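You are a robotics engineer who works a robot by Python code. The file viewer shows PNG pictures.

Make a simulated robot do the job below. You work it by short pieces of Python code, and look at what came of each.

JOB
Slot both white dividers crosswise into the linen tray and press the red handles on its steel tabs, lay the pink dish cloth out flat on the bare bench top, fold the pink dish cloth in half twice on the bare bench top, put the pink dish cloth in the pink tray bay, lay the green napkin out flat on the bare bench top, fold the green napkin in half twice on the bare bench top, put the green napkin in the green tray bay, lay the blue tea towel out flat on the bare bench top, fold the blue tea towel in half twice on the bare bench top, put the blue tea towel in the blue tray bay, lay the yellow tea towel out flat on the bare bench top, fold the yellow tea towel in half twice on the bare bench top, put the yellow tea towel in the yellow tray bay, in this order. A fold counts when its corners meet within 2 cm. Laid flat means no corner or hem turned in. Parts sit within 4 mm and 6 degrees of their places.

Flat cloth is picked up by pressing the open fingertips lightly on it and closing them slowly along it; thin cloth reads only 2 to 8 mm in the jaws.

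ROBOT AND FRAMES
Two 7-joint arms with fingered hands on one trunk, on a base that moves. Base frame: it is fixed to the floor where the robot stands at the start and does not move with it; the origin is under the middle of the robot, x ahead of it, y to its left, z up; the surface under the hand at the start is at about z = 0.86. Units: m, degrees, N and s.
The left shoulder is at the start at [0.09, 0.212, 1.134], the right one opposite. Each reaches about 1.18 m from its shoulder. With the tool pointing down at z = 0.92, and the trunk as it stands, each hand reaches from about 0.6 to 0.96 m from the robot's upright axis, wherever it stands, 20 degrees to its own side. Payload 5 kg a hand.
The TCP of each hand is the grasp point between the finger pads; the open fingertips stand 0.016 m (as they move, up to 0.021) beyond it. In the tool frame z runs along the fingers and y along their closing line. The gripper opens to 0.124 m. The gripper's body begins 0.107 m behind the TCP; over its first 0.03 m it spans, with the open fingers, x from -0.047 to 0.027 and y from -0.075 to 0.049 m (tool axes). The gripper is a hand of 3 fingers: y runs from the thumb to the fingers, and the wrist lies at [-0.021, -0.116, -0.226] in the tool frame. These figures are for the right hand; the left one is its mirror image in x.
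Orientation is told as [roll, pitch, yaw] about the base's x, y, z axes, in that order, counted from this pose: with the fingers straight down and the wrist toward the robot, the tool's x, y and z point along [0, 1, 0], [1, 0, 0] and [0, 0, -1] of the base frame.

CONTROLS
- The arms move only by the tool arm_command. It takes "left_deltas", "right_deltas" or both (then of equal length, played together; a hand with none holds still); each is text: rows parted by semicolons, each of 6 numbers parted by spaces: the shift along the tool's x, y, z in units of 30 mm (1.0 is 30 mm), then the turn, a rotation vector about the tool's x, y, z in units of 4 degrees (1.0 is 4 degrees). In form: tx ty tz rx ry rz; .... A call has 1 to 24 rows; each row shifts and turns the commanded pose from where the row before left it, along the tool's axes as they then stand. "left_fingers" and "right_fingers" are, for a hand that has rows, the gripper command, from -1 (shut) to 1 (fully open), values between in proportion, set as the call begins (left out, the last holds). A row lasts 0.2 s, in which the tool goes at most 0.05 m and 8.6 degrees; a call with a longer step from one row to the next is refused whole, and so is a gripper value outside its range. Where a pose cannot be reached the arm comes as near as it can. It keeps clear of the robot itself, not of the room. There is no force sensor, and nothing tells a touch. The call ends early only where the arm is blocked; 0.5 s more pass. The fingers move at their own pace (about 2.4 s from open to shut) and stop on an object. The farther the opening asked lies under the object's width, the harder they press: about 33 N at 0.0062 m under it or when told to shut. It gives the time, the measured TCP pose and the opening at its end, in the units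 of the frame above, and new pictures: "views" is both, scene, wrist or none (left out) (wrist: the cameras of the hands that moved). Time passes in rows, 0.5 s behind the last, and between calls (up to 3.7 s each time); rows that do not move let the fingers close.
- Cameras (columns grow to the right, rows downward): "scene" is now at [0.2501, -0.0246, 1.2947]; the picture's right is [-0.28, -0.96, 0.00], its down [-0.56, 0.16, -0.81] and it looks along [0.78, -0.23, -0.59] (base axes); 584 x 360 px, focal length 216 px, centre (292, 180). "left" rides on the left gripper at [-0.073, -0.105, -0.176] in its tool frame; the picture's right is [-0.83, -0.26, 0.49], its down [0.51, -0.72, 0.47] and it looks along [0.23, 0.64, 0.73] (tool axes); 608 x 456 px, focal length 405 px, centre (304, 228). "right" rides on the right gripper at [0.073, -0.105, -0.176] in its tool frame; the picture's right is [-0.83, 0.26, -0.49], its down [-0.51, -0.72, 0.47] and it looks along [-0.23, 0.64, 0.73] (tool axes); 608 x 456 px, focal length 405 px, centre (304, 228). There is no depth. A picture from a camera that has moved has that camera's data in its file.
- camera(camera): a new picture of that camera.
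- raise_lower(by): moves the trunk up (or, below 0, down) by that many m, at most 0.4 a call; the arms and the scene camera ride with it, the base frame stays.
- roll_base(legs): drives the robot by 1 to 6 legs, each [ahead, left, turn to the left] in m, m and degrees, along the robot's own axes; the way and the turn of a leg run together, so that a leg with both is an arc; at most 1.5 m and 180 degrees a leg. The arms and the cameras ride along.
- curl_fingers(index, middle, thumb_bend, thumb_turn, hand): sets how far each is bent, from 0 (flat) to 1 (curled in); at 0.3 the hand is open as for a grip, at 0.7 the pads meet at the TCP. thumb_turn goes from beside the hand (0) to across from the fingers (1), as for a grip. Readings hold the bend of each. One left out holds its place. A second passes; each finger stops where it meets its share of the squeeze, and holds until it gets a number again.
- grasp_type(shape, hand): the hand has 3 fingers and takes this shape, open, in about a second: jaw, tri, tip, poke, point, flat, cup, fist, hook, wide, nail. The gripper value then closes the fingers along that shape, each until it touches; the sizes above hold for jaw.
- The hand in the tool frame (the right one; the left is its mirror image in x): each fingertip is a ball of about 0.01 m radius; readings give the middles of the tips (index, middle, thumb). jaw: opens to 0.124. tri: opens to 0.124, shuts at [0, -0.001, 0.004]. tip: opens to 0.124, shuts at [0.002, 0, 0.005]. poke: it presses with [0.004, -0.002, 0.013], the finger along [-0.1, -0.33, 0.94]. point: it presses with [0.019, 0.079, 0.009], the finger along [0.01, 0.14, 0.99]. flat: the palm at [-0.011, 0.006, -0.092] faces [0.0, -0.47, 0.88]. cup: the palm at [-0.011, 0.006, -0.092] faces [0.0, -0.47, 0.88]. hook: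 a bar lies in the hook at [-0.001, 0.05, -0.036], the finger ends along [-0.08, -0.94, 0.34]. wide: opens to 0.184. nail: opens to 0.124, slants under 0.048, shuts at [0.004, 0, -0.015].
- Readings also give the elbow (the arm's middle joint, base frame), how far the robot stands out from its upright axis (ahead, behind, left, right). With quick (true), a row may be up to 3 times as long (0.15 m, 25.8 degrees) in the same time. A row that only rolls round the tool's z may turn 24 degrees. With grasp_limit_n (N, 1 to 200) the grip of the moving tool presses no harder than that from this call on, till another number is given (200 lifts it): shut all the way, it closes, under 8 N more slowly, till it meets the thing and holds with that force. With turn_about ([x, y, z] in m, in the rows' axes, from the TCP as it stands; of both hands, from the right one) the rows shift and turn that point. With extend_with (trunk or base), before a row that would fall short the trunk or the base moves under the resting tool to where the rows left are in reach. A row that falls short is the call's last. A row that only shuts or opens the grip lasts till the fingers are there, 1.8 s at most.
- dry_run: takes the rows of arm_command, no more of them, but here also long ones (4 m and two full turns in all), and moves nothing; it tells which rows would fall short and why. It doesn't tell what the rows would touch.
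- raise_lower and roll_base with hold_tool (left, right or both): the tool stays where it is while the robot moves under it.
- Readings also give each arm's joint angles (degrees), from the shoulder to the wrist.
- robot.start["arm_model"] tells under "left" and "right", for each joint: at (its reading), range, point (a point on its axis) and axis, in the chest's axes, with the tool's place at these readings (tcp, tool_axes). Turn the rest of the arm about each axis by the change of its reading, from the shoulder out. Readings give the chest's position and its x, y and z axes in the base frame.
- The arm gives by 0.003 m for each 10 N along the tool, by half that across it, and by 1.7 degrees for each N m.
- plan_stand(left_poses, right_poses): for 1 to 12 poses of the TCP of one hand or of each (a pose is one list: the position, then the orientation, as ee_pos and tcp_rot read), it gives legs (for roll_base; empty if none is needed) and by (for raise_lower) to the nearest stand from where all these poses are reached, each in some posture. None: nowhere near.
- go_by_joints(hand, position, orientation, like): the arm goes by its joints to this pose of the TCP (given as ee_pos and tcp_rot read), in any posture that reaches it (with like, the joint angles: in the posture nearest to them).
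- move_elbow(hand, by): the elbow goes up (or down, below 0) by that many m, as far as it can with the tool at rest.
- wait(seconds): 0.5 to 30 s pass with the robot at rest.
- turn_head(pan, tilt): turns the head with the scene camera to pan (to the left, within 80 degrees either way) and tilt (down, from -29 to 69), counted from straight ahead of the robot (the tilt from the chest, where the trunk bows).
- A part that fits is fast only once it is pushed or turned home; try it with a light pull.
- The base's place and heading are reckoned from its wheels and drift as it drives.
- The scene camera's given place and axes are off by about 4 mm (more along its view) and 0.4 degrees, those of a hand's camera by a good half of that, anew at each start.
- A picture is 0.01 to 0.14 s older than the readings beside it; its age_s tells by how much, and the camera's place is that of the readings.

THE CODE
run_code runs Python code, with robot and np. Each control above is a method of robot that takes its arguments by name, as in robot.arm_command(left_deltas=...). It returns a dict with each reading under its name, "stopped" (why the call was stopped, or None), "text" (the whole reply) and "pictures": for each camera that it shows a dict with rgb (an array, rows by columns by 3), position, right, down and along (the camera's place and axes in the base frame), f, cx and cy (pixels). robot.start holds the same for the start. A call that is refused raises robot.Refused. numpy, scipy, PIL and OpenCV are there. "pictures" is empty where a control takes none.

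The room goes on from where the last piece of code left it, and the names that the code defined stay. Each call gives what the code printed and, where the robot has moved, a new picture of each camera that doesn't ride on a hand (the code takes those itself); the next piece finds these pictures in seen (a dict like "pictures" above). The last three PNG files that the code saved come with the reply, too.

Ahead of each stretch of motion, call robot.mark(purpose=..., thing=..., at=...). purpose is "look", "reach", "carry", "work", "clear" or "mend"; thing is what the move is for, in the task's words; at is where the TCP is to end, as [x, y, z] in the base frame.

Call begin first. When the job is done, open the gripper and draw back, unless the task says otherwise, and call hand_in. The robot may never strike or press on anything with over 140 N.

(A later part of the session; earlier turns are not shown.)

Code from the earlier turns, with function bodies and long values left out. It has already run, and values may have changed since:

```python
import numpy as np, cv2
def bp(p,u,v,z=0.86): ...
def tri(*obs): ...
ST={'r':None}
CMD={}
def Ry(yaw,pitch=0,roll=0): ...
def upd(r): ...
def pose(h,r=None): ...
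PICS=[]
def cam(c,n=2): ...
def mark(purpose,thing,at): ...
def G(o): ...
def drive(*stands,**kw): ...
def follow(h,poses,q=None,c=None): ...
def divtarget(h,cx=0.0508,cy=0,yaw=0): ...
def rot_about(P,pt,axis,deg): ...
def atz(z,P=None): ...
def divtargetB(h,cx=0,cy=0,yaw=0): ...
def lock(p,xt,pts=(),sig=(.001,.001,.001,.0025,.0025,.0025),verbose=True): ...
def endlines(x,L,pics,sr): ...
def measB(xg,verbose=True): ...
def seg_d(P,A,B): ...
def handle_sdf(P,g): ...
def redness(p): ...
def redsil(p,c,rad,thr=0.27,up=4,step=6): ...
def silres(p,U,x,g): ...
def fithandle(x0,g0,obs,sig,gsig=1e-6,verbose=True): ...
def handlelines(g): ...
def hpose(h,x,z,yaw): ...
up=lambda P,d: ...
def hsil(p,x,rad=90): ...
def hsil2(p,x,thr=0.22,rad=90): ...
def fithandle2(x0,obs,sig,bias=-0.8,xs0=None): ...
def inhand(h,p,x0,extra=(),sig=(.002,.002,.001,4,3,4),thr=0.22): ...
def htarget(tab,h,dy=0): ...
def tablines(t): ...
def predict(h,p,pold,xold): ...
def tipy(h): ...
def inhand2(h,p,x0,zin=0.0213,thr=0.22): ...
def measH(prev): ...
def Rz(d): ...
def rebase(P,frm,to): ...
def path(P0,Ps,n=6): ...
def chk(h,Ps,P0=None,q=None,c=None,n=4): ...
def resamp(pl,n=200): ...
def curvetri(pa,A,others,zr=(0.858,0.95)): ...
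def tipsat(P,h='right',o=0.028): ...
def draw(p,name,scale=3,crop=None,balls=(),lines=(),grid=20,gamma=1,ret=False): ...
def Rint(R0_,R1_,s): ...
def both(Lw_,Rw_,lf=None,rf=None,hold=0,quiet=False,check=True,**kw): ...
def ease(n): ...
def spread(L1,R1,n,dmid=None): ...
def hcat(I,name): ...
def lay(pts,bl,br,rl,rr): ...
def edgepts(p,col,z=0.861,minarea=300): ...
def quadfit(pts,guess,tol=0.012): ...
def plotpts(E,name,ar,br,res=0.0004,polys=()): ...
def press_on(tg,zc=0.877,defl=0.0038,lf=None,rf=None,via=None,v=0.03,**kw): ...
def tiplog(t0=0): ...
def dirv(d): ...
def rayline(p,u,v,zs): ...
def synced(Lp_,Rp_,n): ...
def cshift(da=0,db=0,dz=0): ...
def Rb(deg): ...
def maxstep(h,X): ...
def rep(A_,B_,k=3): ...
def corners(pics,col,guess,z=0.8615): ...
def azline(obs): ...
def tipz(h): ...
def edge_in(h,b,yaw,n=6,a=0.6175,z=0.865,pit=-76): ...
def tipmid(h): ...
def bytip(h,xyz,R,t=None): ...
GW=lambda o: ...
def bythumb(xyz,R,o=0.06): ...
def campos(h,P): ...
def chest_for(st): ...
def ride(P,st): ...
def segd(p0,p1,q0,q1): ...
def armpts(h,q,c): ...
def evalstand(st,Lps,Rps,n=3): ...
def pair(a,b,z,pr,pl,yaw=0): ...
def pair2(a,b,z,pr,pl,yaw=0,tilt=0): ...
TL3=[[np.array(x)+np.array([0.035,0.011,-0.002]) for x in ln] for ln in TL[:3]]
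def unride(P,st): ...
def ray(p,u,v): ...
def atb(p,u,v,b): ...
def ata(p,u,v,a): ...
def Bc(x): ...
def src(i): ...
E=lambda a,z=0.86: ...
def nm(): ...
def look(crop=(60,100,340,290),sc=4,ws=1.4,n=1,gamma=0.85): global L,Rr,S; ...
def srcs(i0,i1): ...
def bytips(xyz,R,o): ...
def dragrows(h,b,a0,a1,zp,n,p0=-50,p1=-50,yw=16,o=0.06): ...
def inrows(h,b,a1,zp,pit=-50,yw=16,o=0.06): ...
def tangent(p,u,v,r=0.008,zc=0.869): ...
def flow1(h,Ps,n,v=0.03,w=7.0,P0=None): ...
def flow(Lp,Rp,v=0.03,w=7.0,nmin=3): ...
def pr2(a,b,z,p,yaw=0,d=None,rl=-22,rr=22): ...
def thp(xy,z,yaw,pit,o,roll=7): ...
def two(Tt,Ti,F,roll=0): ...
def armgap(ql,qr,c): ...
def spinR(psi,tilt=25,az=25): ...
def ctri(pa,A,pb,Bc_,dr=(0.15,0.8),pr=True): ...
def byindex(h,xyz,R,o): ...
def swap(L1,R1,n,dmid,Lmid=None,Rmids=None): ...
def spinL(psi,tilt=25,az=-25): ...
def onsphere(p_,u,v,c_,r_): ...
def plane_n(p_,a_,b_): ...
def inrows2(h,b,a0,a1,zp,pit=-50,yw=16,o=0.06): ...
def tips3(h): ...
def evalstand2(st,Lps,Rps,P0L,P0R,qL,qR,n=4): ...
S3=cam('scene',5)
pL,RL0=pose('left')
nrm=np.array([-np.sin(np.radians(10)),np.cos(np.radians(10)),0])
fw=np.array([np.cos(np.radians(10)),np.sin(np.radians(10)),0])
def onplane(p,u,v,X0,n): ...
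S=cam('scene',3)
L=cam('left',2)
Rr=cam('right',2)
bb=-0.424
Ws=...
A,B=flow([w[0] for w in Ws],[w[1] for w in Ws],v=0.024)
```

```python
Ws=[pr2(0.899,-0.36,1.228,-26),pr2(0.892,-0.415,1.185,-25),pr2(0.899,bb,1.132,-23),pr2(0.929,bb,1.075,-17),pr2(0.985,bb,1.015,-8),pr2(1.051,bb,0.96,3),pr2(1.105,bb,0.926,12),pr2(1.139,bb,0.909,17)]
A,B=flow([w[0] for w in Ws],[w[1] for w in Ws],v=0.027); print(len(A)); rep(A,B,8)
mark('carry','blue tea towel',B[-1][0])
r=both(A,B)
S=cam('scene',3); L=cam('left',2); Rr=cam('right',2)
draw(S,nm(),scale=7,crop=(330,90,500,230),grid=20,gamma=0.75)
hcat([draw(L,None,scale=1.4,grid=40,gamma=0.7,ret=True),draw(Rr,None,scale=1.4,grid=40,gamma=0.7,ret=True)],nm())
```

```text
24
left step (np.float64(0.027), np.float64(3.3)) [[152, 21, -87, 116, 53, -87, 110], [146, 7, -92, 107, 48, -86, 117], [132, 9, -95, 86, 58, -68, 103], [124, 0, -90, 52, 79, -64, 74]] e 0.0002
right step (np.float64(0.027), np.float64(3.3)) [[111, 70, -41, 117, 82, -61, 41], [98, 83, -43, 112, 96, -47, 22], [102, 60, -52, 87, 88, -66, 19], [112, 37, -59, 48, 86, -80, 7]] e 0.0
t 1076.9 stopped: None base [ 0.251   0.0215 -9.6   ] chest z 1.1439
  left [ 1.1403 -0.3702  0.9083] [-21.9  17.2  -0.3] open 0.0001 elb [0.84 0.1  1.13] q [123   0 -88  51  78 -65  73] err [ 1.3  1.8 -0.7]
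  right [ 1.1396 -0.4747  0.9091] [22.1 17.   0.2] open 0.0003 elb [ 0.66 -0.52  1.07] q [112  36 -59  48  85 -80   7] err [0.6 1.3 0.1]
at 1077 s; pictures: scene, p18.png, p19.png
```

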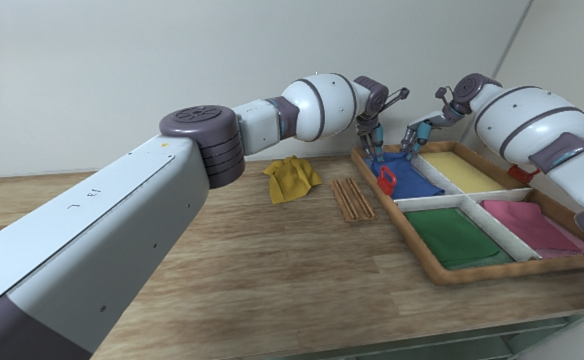

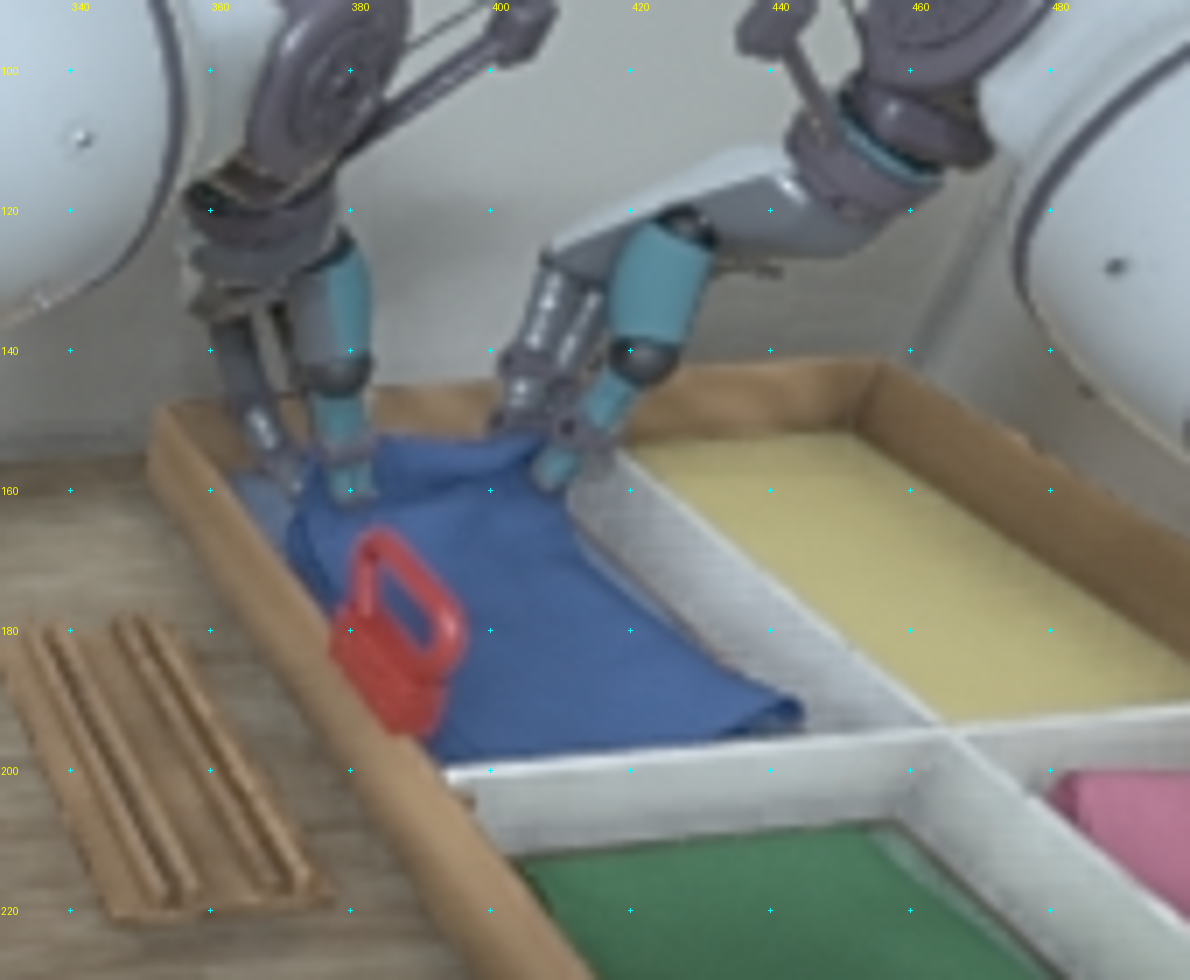

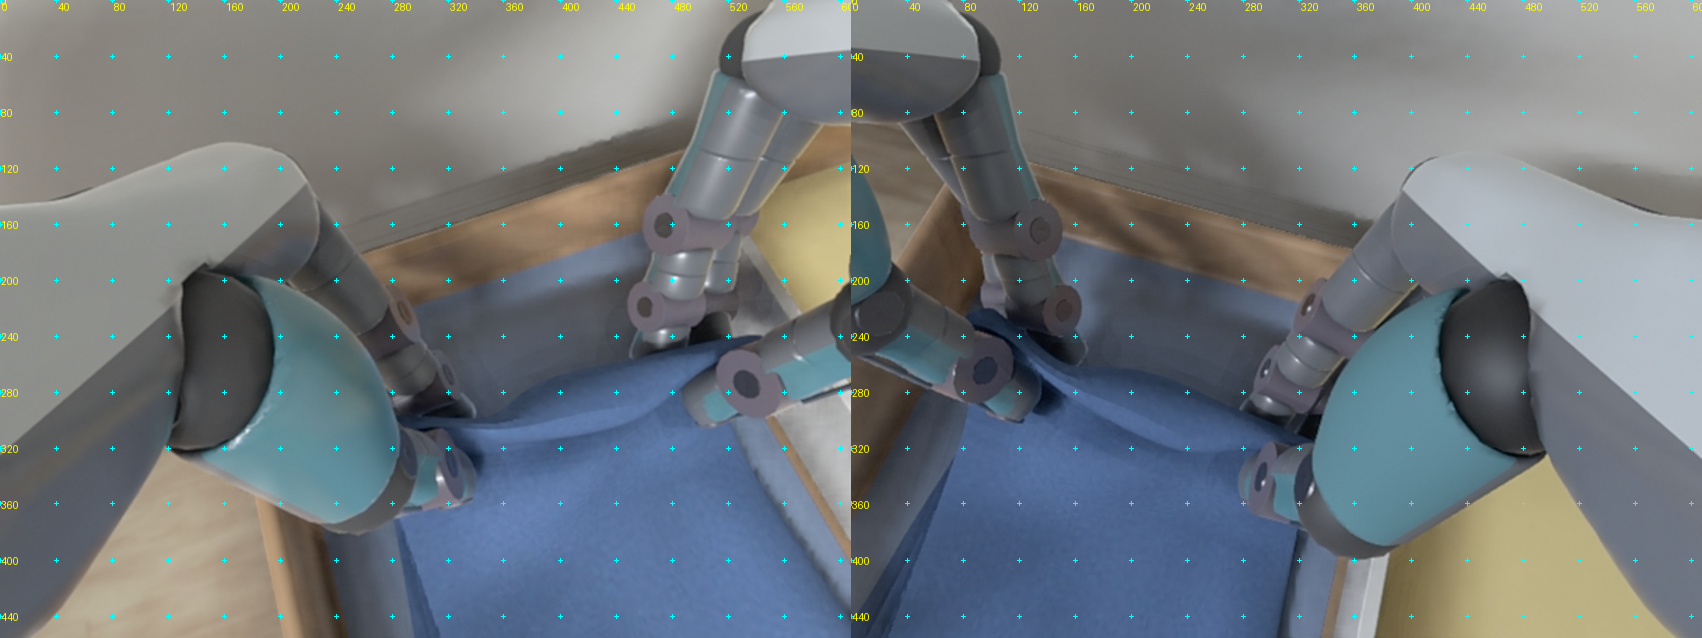

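```python
S3=cam('scene',6)
draw(S3,nm(),scale=14,crop=(370,160,460,210),grid=5,gamma=0.7)
for u,v,z in [(444.5,191,0.885),(444,194,0.872),(432,195,0.875),(393,197,0.875)]: print((u,v),np.round(bp(S3,u,v,z),4))
print('left side top',np.round(bp(L,314,455,0.876),4),'lower',np.round(bp(L,298,455,0.871),4),np.round(bp(Rr,4,455,0.871),4),np.round(bp(Rr,23,455,0.876),4))
print('right side',np.round(bp(Rr,311,455,0.876),4),np.round(bp(L,607,445,0.876),4))
print('far wall',np.round(bp(L,400,185,0.867),4),np.round(bp(Rr,240,193,0.867),4))
```

```text
(444.5, 191) [ 0.9632 -0.5075  0.885 ]
(444, 194) [ 0.9643 -0.5122  0.872 ]
(432, 195) [ 0.9603 -0.4702  0.875 ]
(393, 197) [ 0.9633 -0.3504  0.875 ]
left side top [ 1.0743 -0.3527  0.876 ] lower [ 1.0763 -0.3441  0.871 ] [ 1.0272 -0.3463  0.871 ] [ 1.0312 -0.3578  0.876 ]
right side [ 1.0734 -0.4992  0.876 ] [ 1.0355 -0.4962  0.876 ]
far wall [ 1.2121 -0.459   0.867 ] [ 1.2125 -0.4064  0.867 ]
at 1077 s; pictures: p20.png
```

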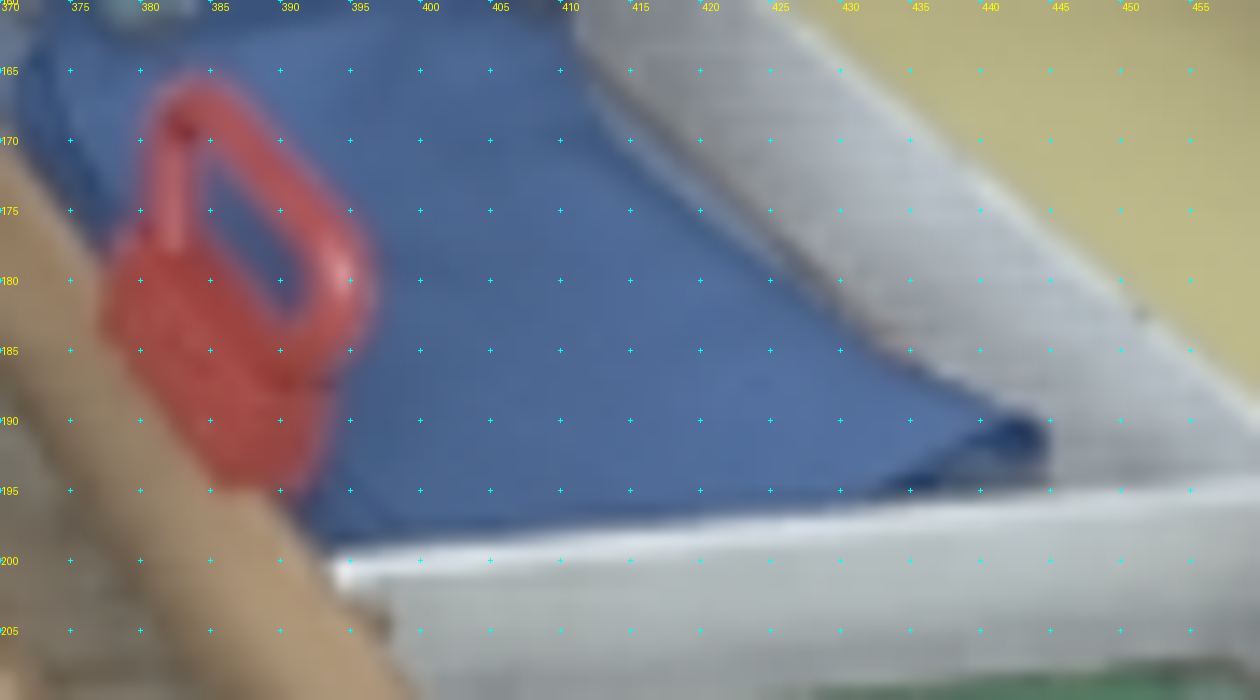

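```python
L0,R0=CMD['left'],CMD['right']
seq=[(0,0.001,17),(0,0.003,16),(0.001,0.008,14),(0.002,0.016,12),(0.005,0.028,11),(0.008,0.044,10),(0.008,0.062,9),(0.002,0.080,8),(-0.012,0.095,8),(-0.035,0.105,8),(-0.065,0.111,8),(-0.095,0.114,8),(-0.12,0.115,8),(-0.135,0.115,8)]
sp=[0]*8+[0.003,0.01,0.02,0.035,0.05,0.06]
A=[(L0[0]+[da,s,dz],Ry(0,p,-22)) for (da,dz,p),s in zip(seq,sp)]; B=[(R0[0]+[da,s*0.6,dz],Ry(0,p,22)) for (da,dz,p),s in zip(seq,sp)]
rep(A,B,6)
mark('clear','blue tea towel',B[-1][0])
r=both(A,B,lf=GW(0.042),rf=G(0.042))
S=cam('scene',3); L=cam('left',3); Rr=cam('right',3)
draw(S,nm(),scale=7,crop=(330,90,500,230),grid=20,gamma=0.75)
hcat([draw(L,None,scale=1.4,grid=40,gamma=0.7,ret=True),draw(Rr,None,scale=1.4,grid=40,gamma=0.7,ret=True)],nm())
```

```text
left step (np.float64(0.034), np.float64(2.0)) [[123, 0, -89, 52, 78, -65, 74], [128, 2, -90, 57, 73, -64, 78], [133, 14, -90, 88, 70, -72, 97], [134, 16, -90, 91, 70, -73, 99]] e 0.0002
right step (np.float64(0.031), np.float64(2.0)) [[112, 37, -59, 48, 85, -80, 7], [113, 40, -56, 55, 85, -77, 9], [109, 55, -54, 85, 88, -79, 25], [108, 57, -53, 88, 88, -78, 26]] e 0.0002
t 1080.8 stopped: None base [ 0.251   0.0215 -9.6   ] chest z 1.144
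  left [ 1.0013 -0.311   1.0243] [-21.9   8.    0. ] open 0.0411 elb [0.85 0.23 1.22] q [134  15 -90  91  70 -72  99] err [-2.7  1.   0.3]
  right [ 1.0041 -0.4377  1.0223] [22.2  7.9 -0.3] open 0.0418 elb [ 0.51 -0.63  1.08] q [108  57 -54  89  89 -78  27] err [ 0.1  2.3 -1.7]
at 1081 s; pictures: scene, p21.png, p22.png
```

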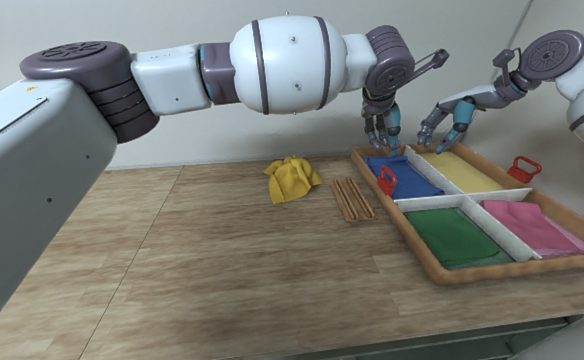

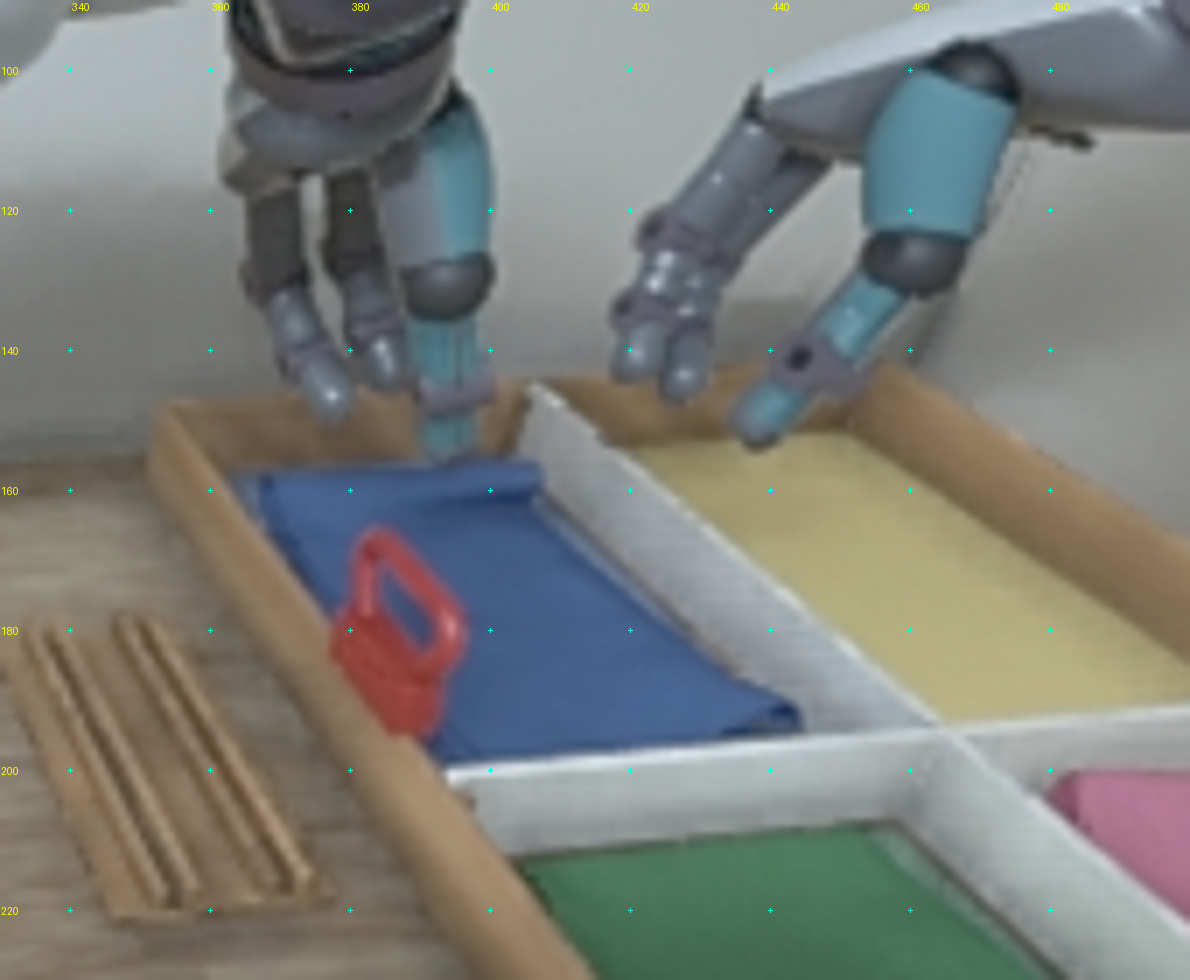

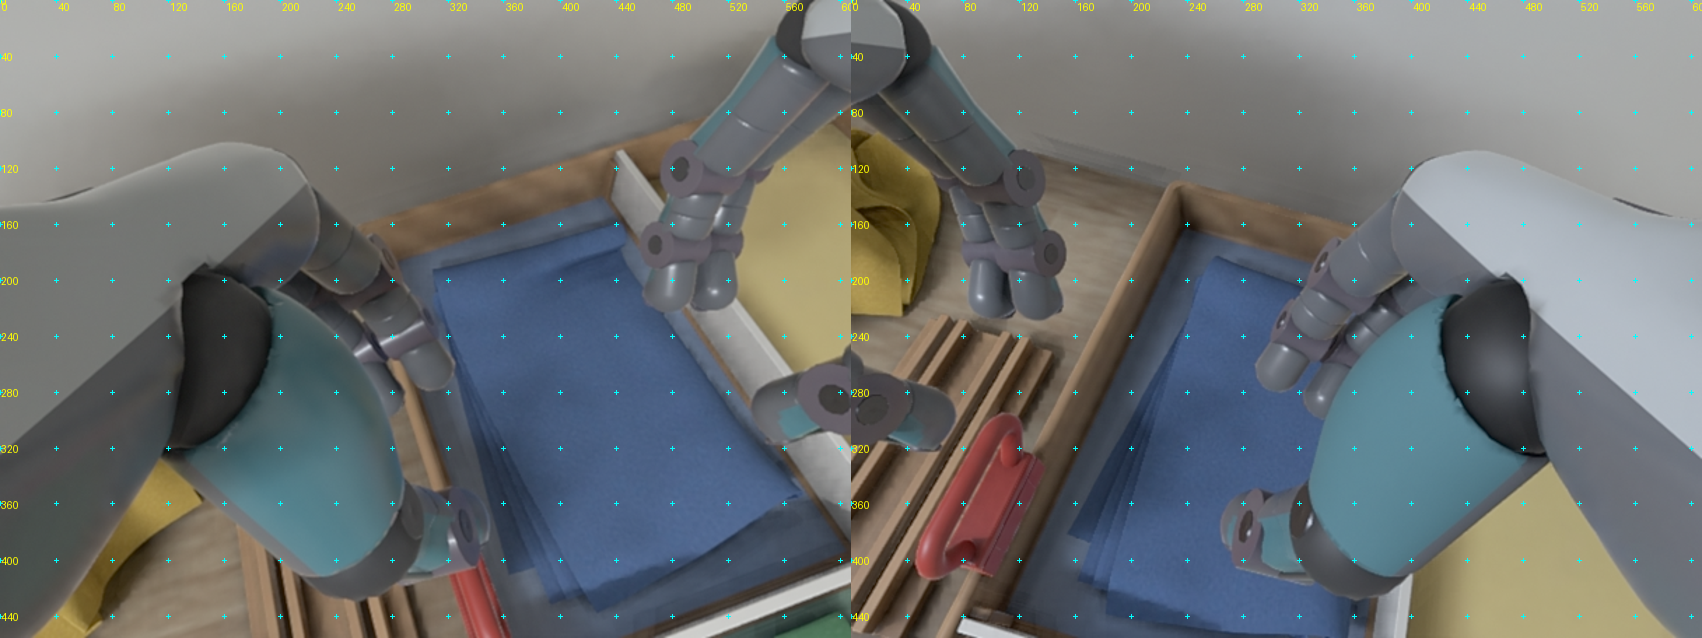

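```python
hcat([draw(L,None,scale=5,crop=(330,300,500,456),grid=10,gamma=0.55,ret=True),draw(Rr,None,scale=5,crop=(130,300,300,456),grid=10,gamma=0.55,ret=True)],nm())
draw(L,nm(),scale=3.4,crop=(290,130,608,456),grid=20,gamma=0.55)
```

```text
at 1081 s; pictures: p23.png, p24.png
```

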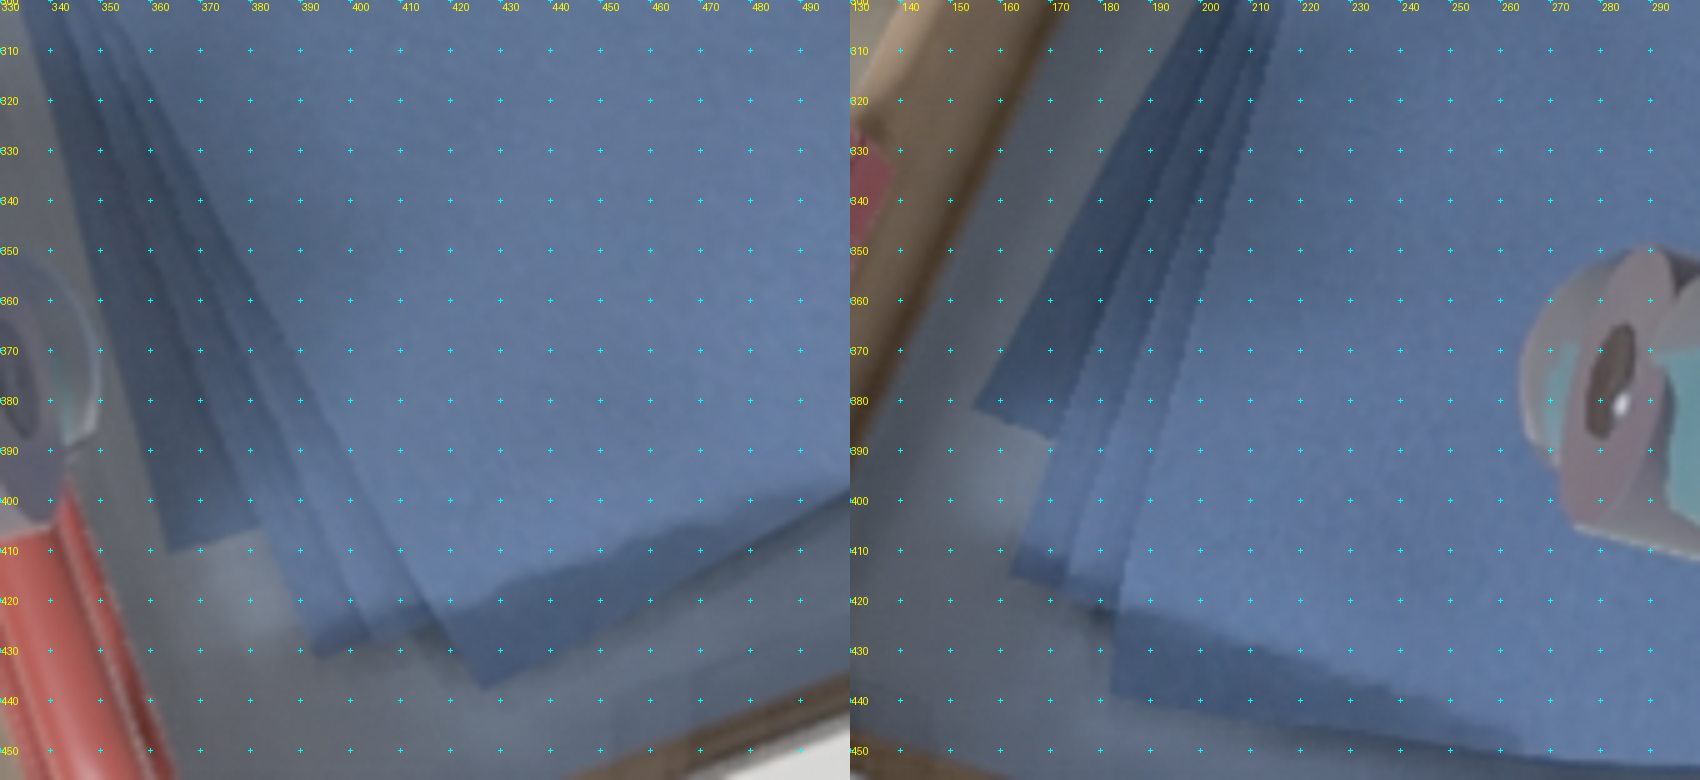

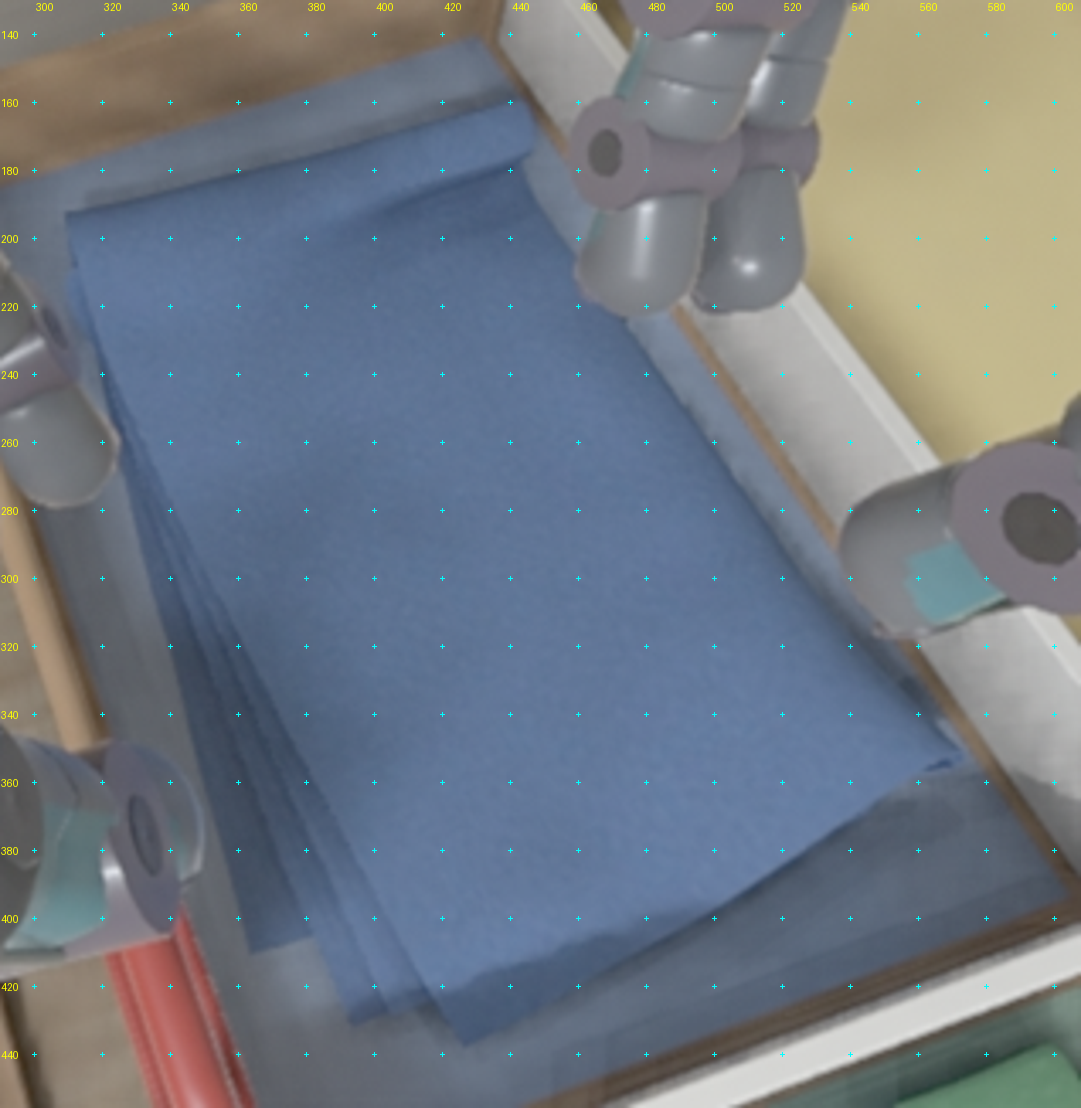

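```python
C4={'l4(bottom)':((363.5,410.5),(154.5,381.5)),'l3':((393,431.5),(162,415)),'l2':((404.5,428),(172.5,418.5)),'l1(top)':((426.5,437.5),(182,438.5))}
for k,(a_,b_) in C4.items(): print(k,tri((L,*a_),(Rr,*b_)))
print('far-left',tri((L,309.5,192.5),(Rr,261,182.5)))
print('far-right',np.round(bp(L,444,161,0.885),4))
print('near-right top',tri((L,571,352),(S,444.5,191)))
print('l1 left edge',[np.round(bp(L,u,v,0.875),4)[:2].tolist() for u,v in [(325,242),(352,300),(380,357),(410,410)]])
print('l4 left edge',[np.round(bp(L,u,v,0.869),4)[:2].tolist() for u,v in [(325,262),(337,305),(350,355),(363.5,410)]])
print('l1 near edge',[np.round(bp(L,u,v,0.875),4)[:2].tolist() for u,v in [(460,418),(500,396),(540,371)]])
print('right edge',[np.round(bp(L,u,v,0.876),4)[:2].tolist() for u,v in [(443,182),(475,225),(510,274),(540,317)]])
```

```text
l4(bottom) (array([ 0.9676, -0.3346,  0.866 ]), [array([0.3, 0.9]), array([ 0.4, -0.9])])
l3 (array([ 0.9468, -0.3513,  0.8645]), [array([0.5, 1.2]), array([ 0.5, -1.2])])
l2 (array([ 0.9466, -0.3605,  0.8662]), [array([0.4, 1. ]), array([ 0.4, -1. ])])
l1(top) (array([ 0.9357, -0.3737,  0.8669]), [array([0.4, 1. ]), array([ 0.4, -1. ])])
far-left (array([ 1.1767, -0.353 ,  0.887 ]), [array([-0. , -0.1]), array([-0. ,  0.1])])
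far-right [ 1.1674 -0.4978  0.885 ]
near-right top (array([ 0.9577, -0.4996,  0.89  ]), [array([2.4, 0.3]), array([-0.6,  0. ])])
l1 left edge [[1.1219, -0.3516], [1.0564, -0.3564], [1.0018, -0.3615], [0.9572, -0.3684]]
l4 left edge [[1.1039, -0.3455], [1.0584, -0.3426], [1.0123, -0.3388], [0.9683, -0.3346]]
l1 near edge [[0.9413, -0.4017], [0.9466, -0.4376], [0.9541, -0.4759]]
right edge [[1.1485, -0.4892], [1.0907, -0.494], [1.0346, -0.4975], [0.9921, -0.4996]]
at 1081 s; pictures: none, as the robot has not moved
```

```python
BL0,BR0=L,Rr
print('divider top far edge',[np.round(bp(L,u,v,0.91),4)[:2].tolist() for u,v in [(480,452),(540,429),(600,407)]],np.round(bp(Rr,78,441,0.91),4))
print('floor edge near',[np.round(bp(L,u,v,0.866),4)[:2].tolist() for u,v in [(440,454),(520,425),(604,394)]])
print('left wall floor line',[np.round(bp(Rr,u,v,0.866),4)[:2].tolist() for u,v in [(113,432),(150,345),(190,262),(236,163)]])
print('left wall top inner',[np.round(bp(Rr,u,v,0.91),4)[:2].tolist() for u,v in [(137,322),(180,238),(233,134)]])
draw(Rr,nm(),scale=4,crop=(20,270,260,456),grid=10,gamma=0.6)
draw(L,nm(),scale=4,crop=(280,330,520,456),grid=10,gamma=0.6)
```

```text
divider top far edge [[0.9178, -0.3955], [0.919, -0.4389], [0.9196, -0.4829]] [ 0.9133 -0.3172  0.91  ]
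floor edge near [[0.9235, -0.3786], [0.9244, -0.4443], [0.9257, -0.5154]]
left wall floor line [[0.9244, -0.322], [0.9928, -0.3174], [1.0765, -0.3161], [1.2088, -0.3121]]
left wall top inner [[0.9975, -0.3144], [1.0767, -0.3128], [1.21, -0.3099]]
at 1081 s; pictures: p25.png, p26.png
```

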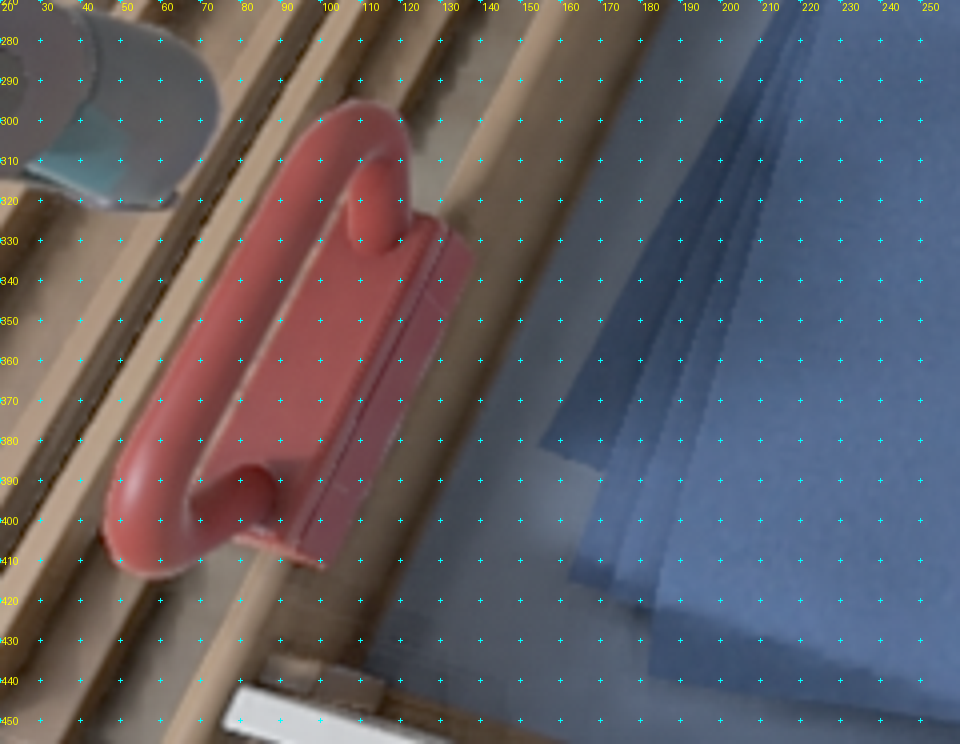

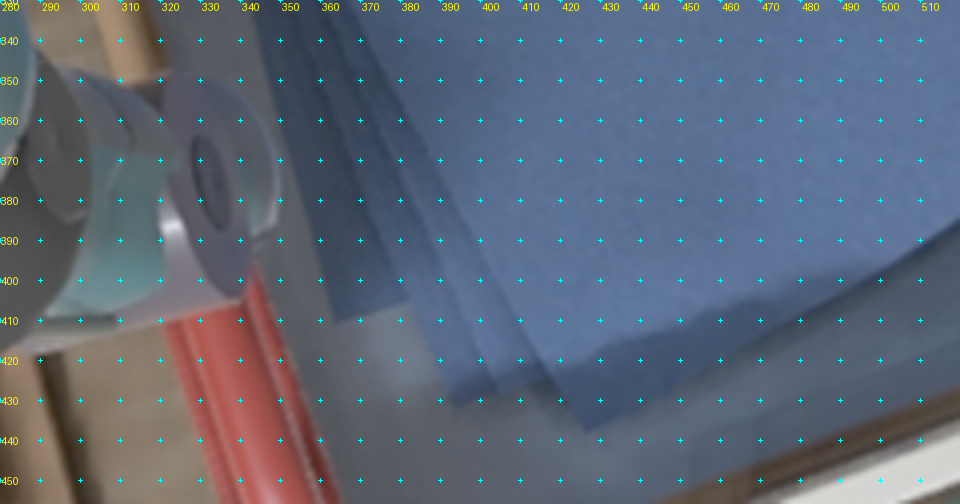

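```python
def thq(xy,z,yaw=0,pit=-7,roll=6,o=0.124): return bythumb([xy[0],xy[1],z],Ry(yaw,pit,roll),o)
P=thq((0.9415,-0.380),0.889); print(np.round(P[0],4),np.round(tipsat(P,'right',0.124),4))
Lp=[(np.array([0.97,-0.20,1.05]),Ry(-3,6,-14)),(np.array([0.93,-0.04,1.06]),Ry(-8,4,-5))]
Rp=[(np.array([1.012,-0.42,0.985]),Ry(0,2,16)),thq((0.945,-0.386),0.92,0,-5,8),P]
A,B=flow(Lp,Rp,v=0.022,nmin=11); rep(A,B,20)
print([round(float(np.linalg.norm(campos('left',x)-campos('right',y))),3) for x,y in zip(A,B)])
mark('mend','blue tea towel',P[0]-[0,0,0.012])
r=both(A,B,rf=1,hold=1)
print(np.round(tipz('right'),4).tolist(),ST['r']['right_bend'])
S=cam('scene',3); L=cam('left',3); Rr=cam('right',3)
draw(S,nm(),scale=7,crop=(330,90,500,230),grid=20,gamma=0.75)
hcat([draw(L,None,scale=1.4,grid=40,gamma=0.7,ret=True),draw(Rr,None,scale=1.4,grid=40,gamma=0.6,balls=tips3('right'),ret=True)],nm())
```

```text
[ 1.0136 -0.3803  0.9009] [[ 1.0856 -0.3718  0.9055]
 [ 1.0859 -0.3957  0.903 ]
 [ 0.9415 -0.38    0.889 ]]
left step (np.float64(0.022), np.float64(1.6)) [[135, 16, -90, 93, 71, -73, 98], [143, 43, -92, 120, 76, -83, 82]] e 0.0002
right step (np.float64(0.011), np.float64(1.8)) [[108, 58, -55, 89, 88, -77, 27], [99, 59, -61, 106, 59, -61, 38]] e 0.0002
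[0.128, 0.133, 0.141, 0.15, 0.16, 0.172, 0.185, 0.199, 0.213, 0.227, 0.242, 0.257, 0.272, 0.285, 0.297, 0.306]
t 1084.5 stopped: None base [ 0.251   0.0215 -9.6   ] chest z 1.1458
  left [ 0.9286 -0.0373  1.0597] [-5.   4.1 -7.8] open 0.0411 elb [0.78 0.45 1.25] q [142  43 -91 120  76 -83  82] err [-1.4  2.7 -0.3]
  right [ 1.0146 -0.3776  0.9002] [ 6.5 -6.8 -0.4] open 0.117 elb [ 0.49 -0.63  1.03] q [ 98  59 -61 106  59 -61  39] err [ 1.   2.7 -0.7]
[[1.0833, -0.3682, 0.904], [1.0863, -0.3937, 0.902], [0.9418, -0.3764, 0.8898]] [0.31, 0.3, 0.34, 0.98]
at 1089 s; pictures: scene, p27.png, p28.png
```

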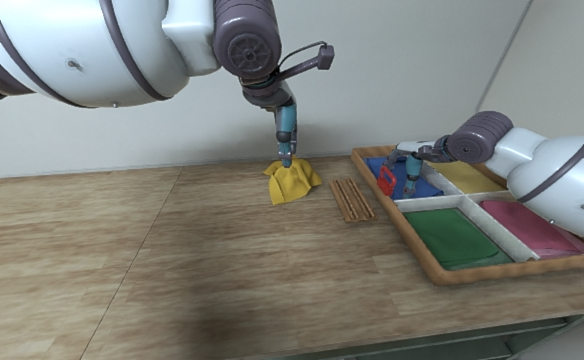

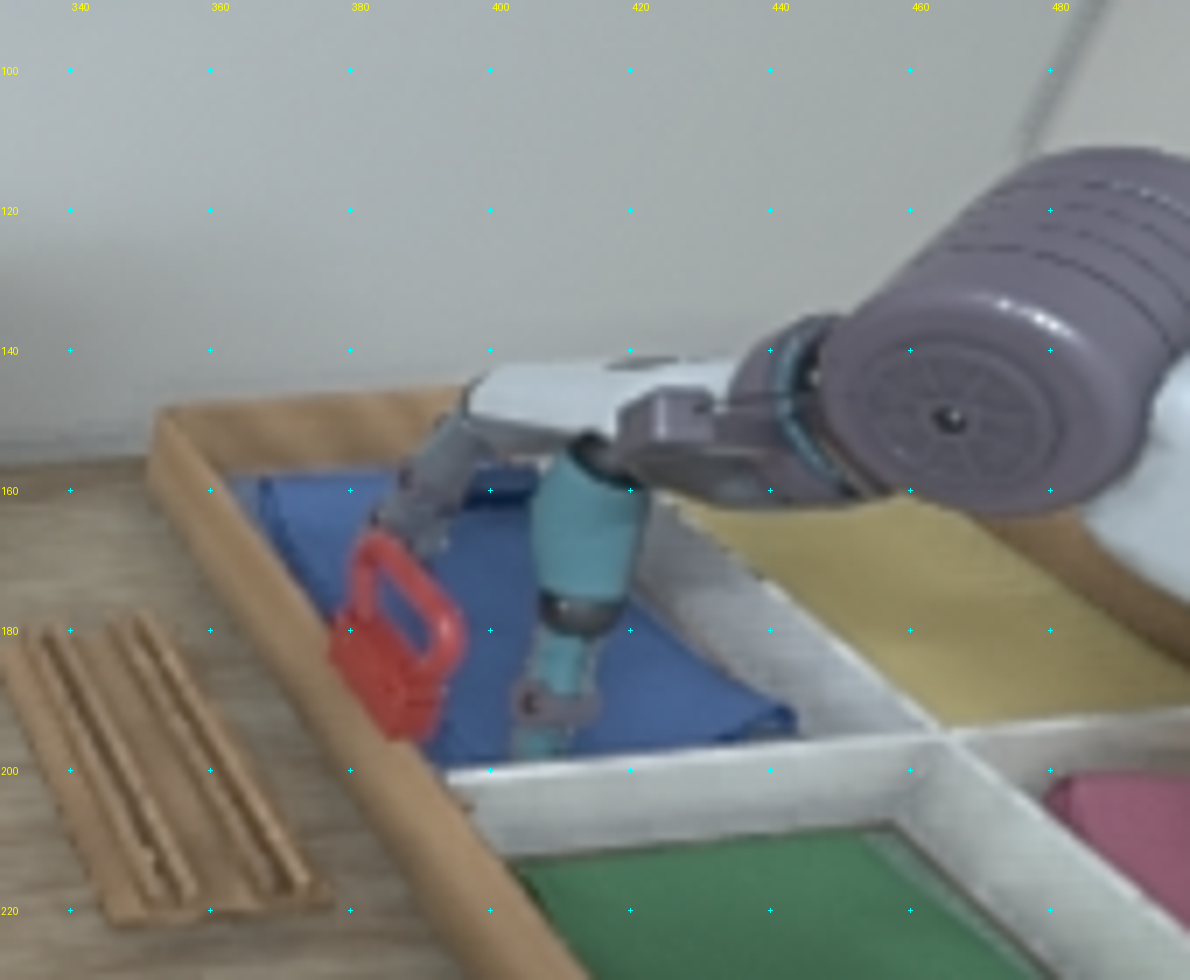

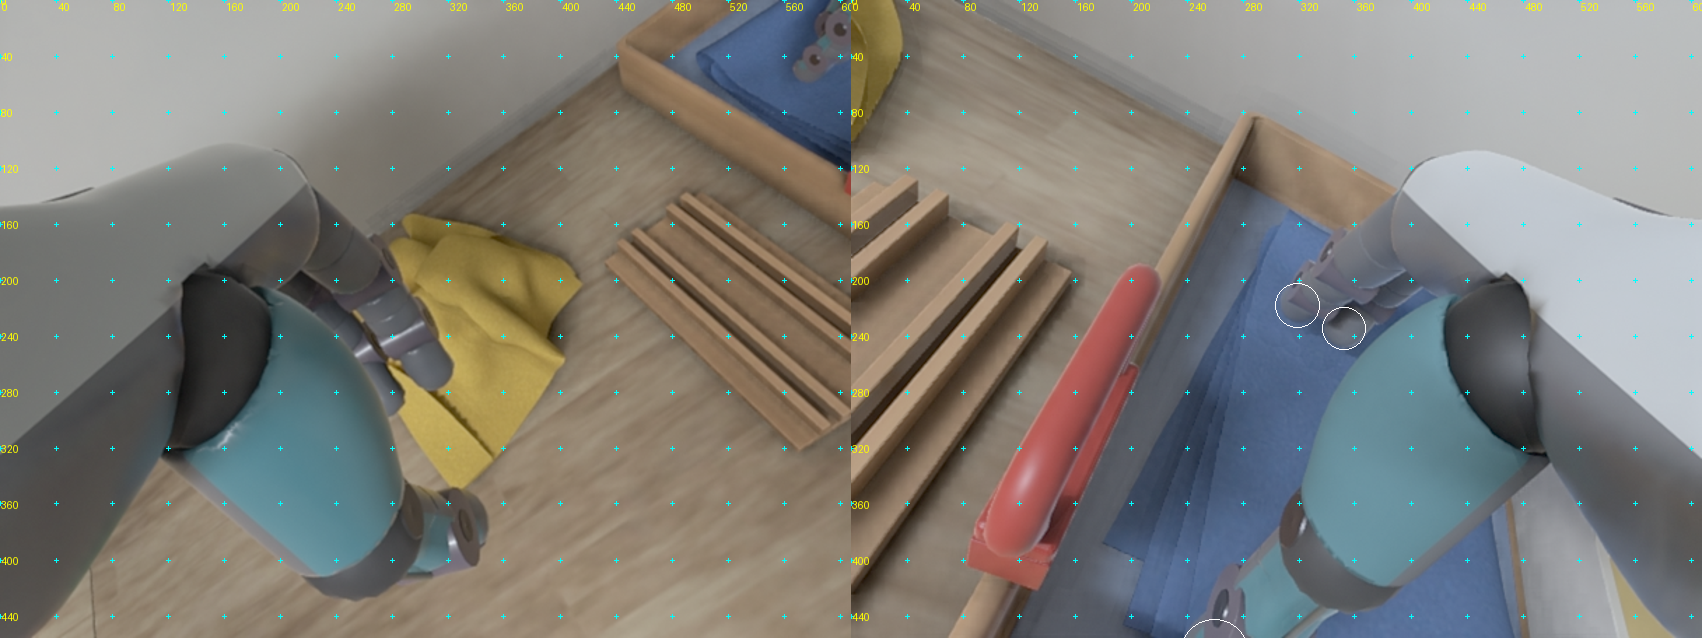

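```python
def fresh(n=3):
    T=[]
    for i in range(n):
        r_=robot.camera(camera='right')
        if 'right_fingertips' not in r_: print('no readings',list(r_.keys())); return None
        upd(r_); T.append(tipz('right'))
    return np.mean(T,0)
T=fresh(); print(None if T is None else np.round(T,4).tolist(),ST['r']['right_bend'],ST['r']['right_opening'],np.round(pose('right')[0],4))
for k,(u,v) in {'l4':(180,388),'l3':(195,447)}.items(): print(k,np.round(bp(Rr,u,v,0.866),4))
draw(L,nm(),scale=8,crop=(470,0,608,130),grid=10,gamma=0.6)
```

```text
no readings ['stopped', 'text', 'taken', 'pictures']
None [0.31, 0.3, 0.34, 0.98] 0.117 [ 1.0146 -0.3776  0.9002]
l4 [ 0.9679 -0.3346  0.866 ]
l3 [ 0.9467 -0.3517  0.866 ]
at 1091 s; pictures: p29.png
```

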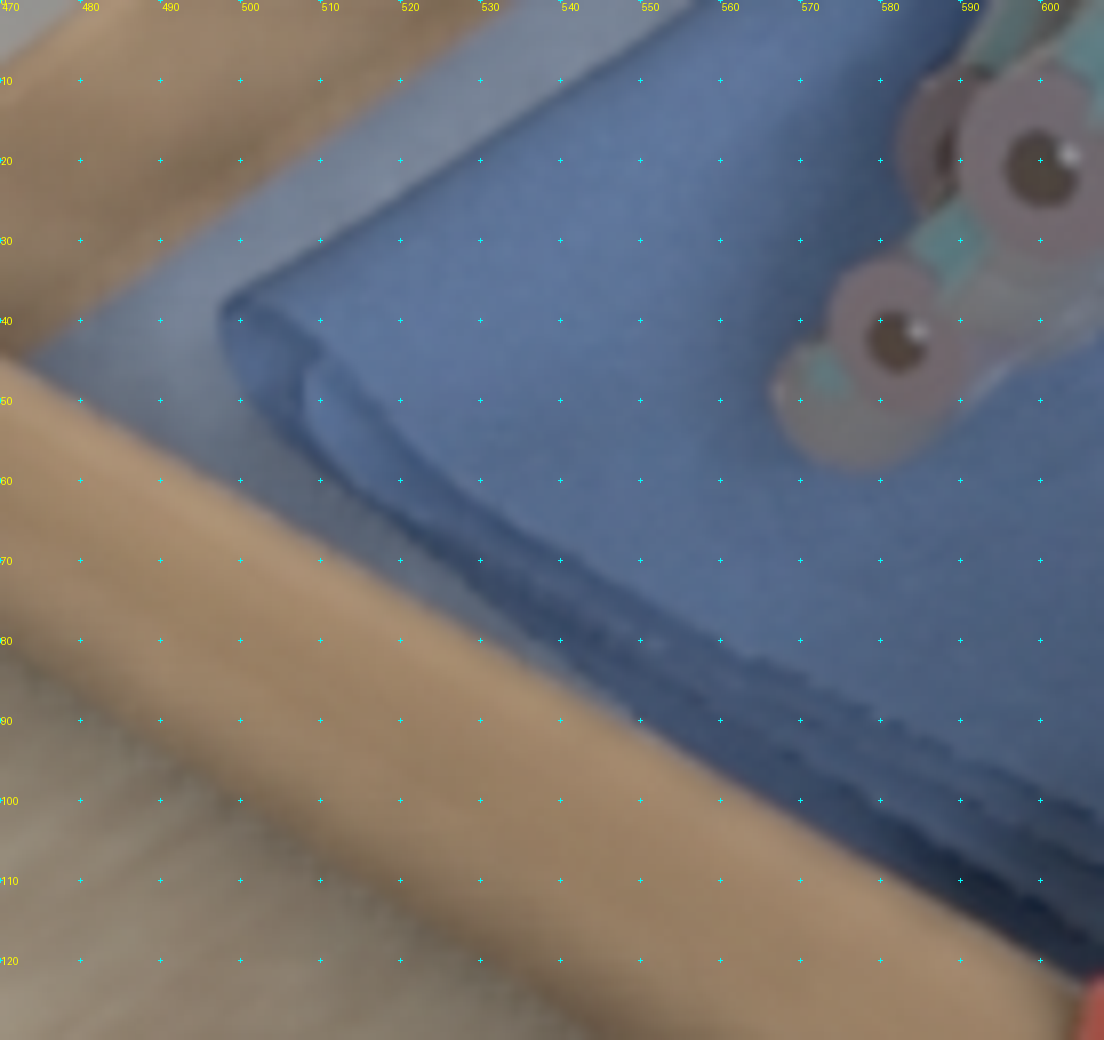

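```python
S3=cam('scene',6)
hcat([draw(S3,None,scale=14,crop=(385,165,435,215),grid=5,gamma=0.7,balls=tips3('right'),ret=True),draw(Rr,None,scale=5,crop=(200,316,380,456),grid=10,gamma=0.6,balls=tips3('right'),ret=True)],nm())
print(tri((S3,405,190.3),(Rr,267,434)))
full=[(p['id'],p['state']['right_opening'],p['state']['right_bend']) for p in PICS if p['cam']=='right' and p.get('state') and p['state'].get('right_opening',0)>0.11]; print(full[:12])
```

```text
(array([ 0.9462, -0.3681,  0.9145]), [array([0.3, 0.1]), array([-1. , -1.7])])
[(1, 0.1233, [0.3, 0.3, 0.3, 0.97]), (4, 0.1238, [0.3, 0.3, 0.3, 0.97]), (6, 0.1238, [0.3, 0.3, 0.3, 0.97]), (330, 0.1178, [0.3, 0.3, 0.33, 0.97]), (333, 0.1193, [0.3, 0.3, 0.33, 0.97]), (336, 0.1193, [0.3, 0.3, 0.33, 0.97]), (339, 0.1193, [0.3, 0.29, 0.33, 0.97]), (811, 0.117, [0.31, 0.3, 0.34, 0.98])]
at 1095 s; pictures: p30.png
```

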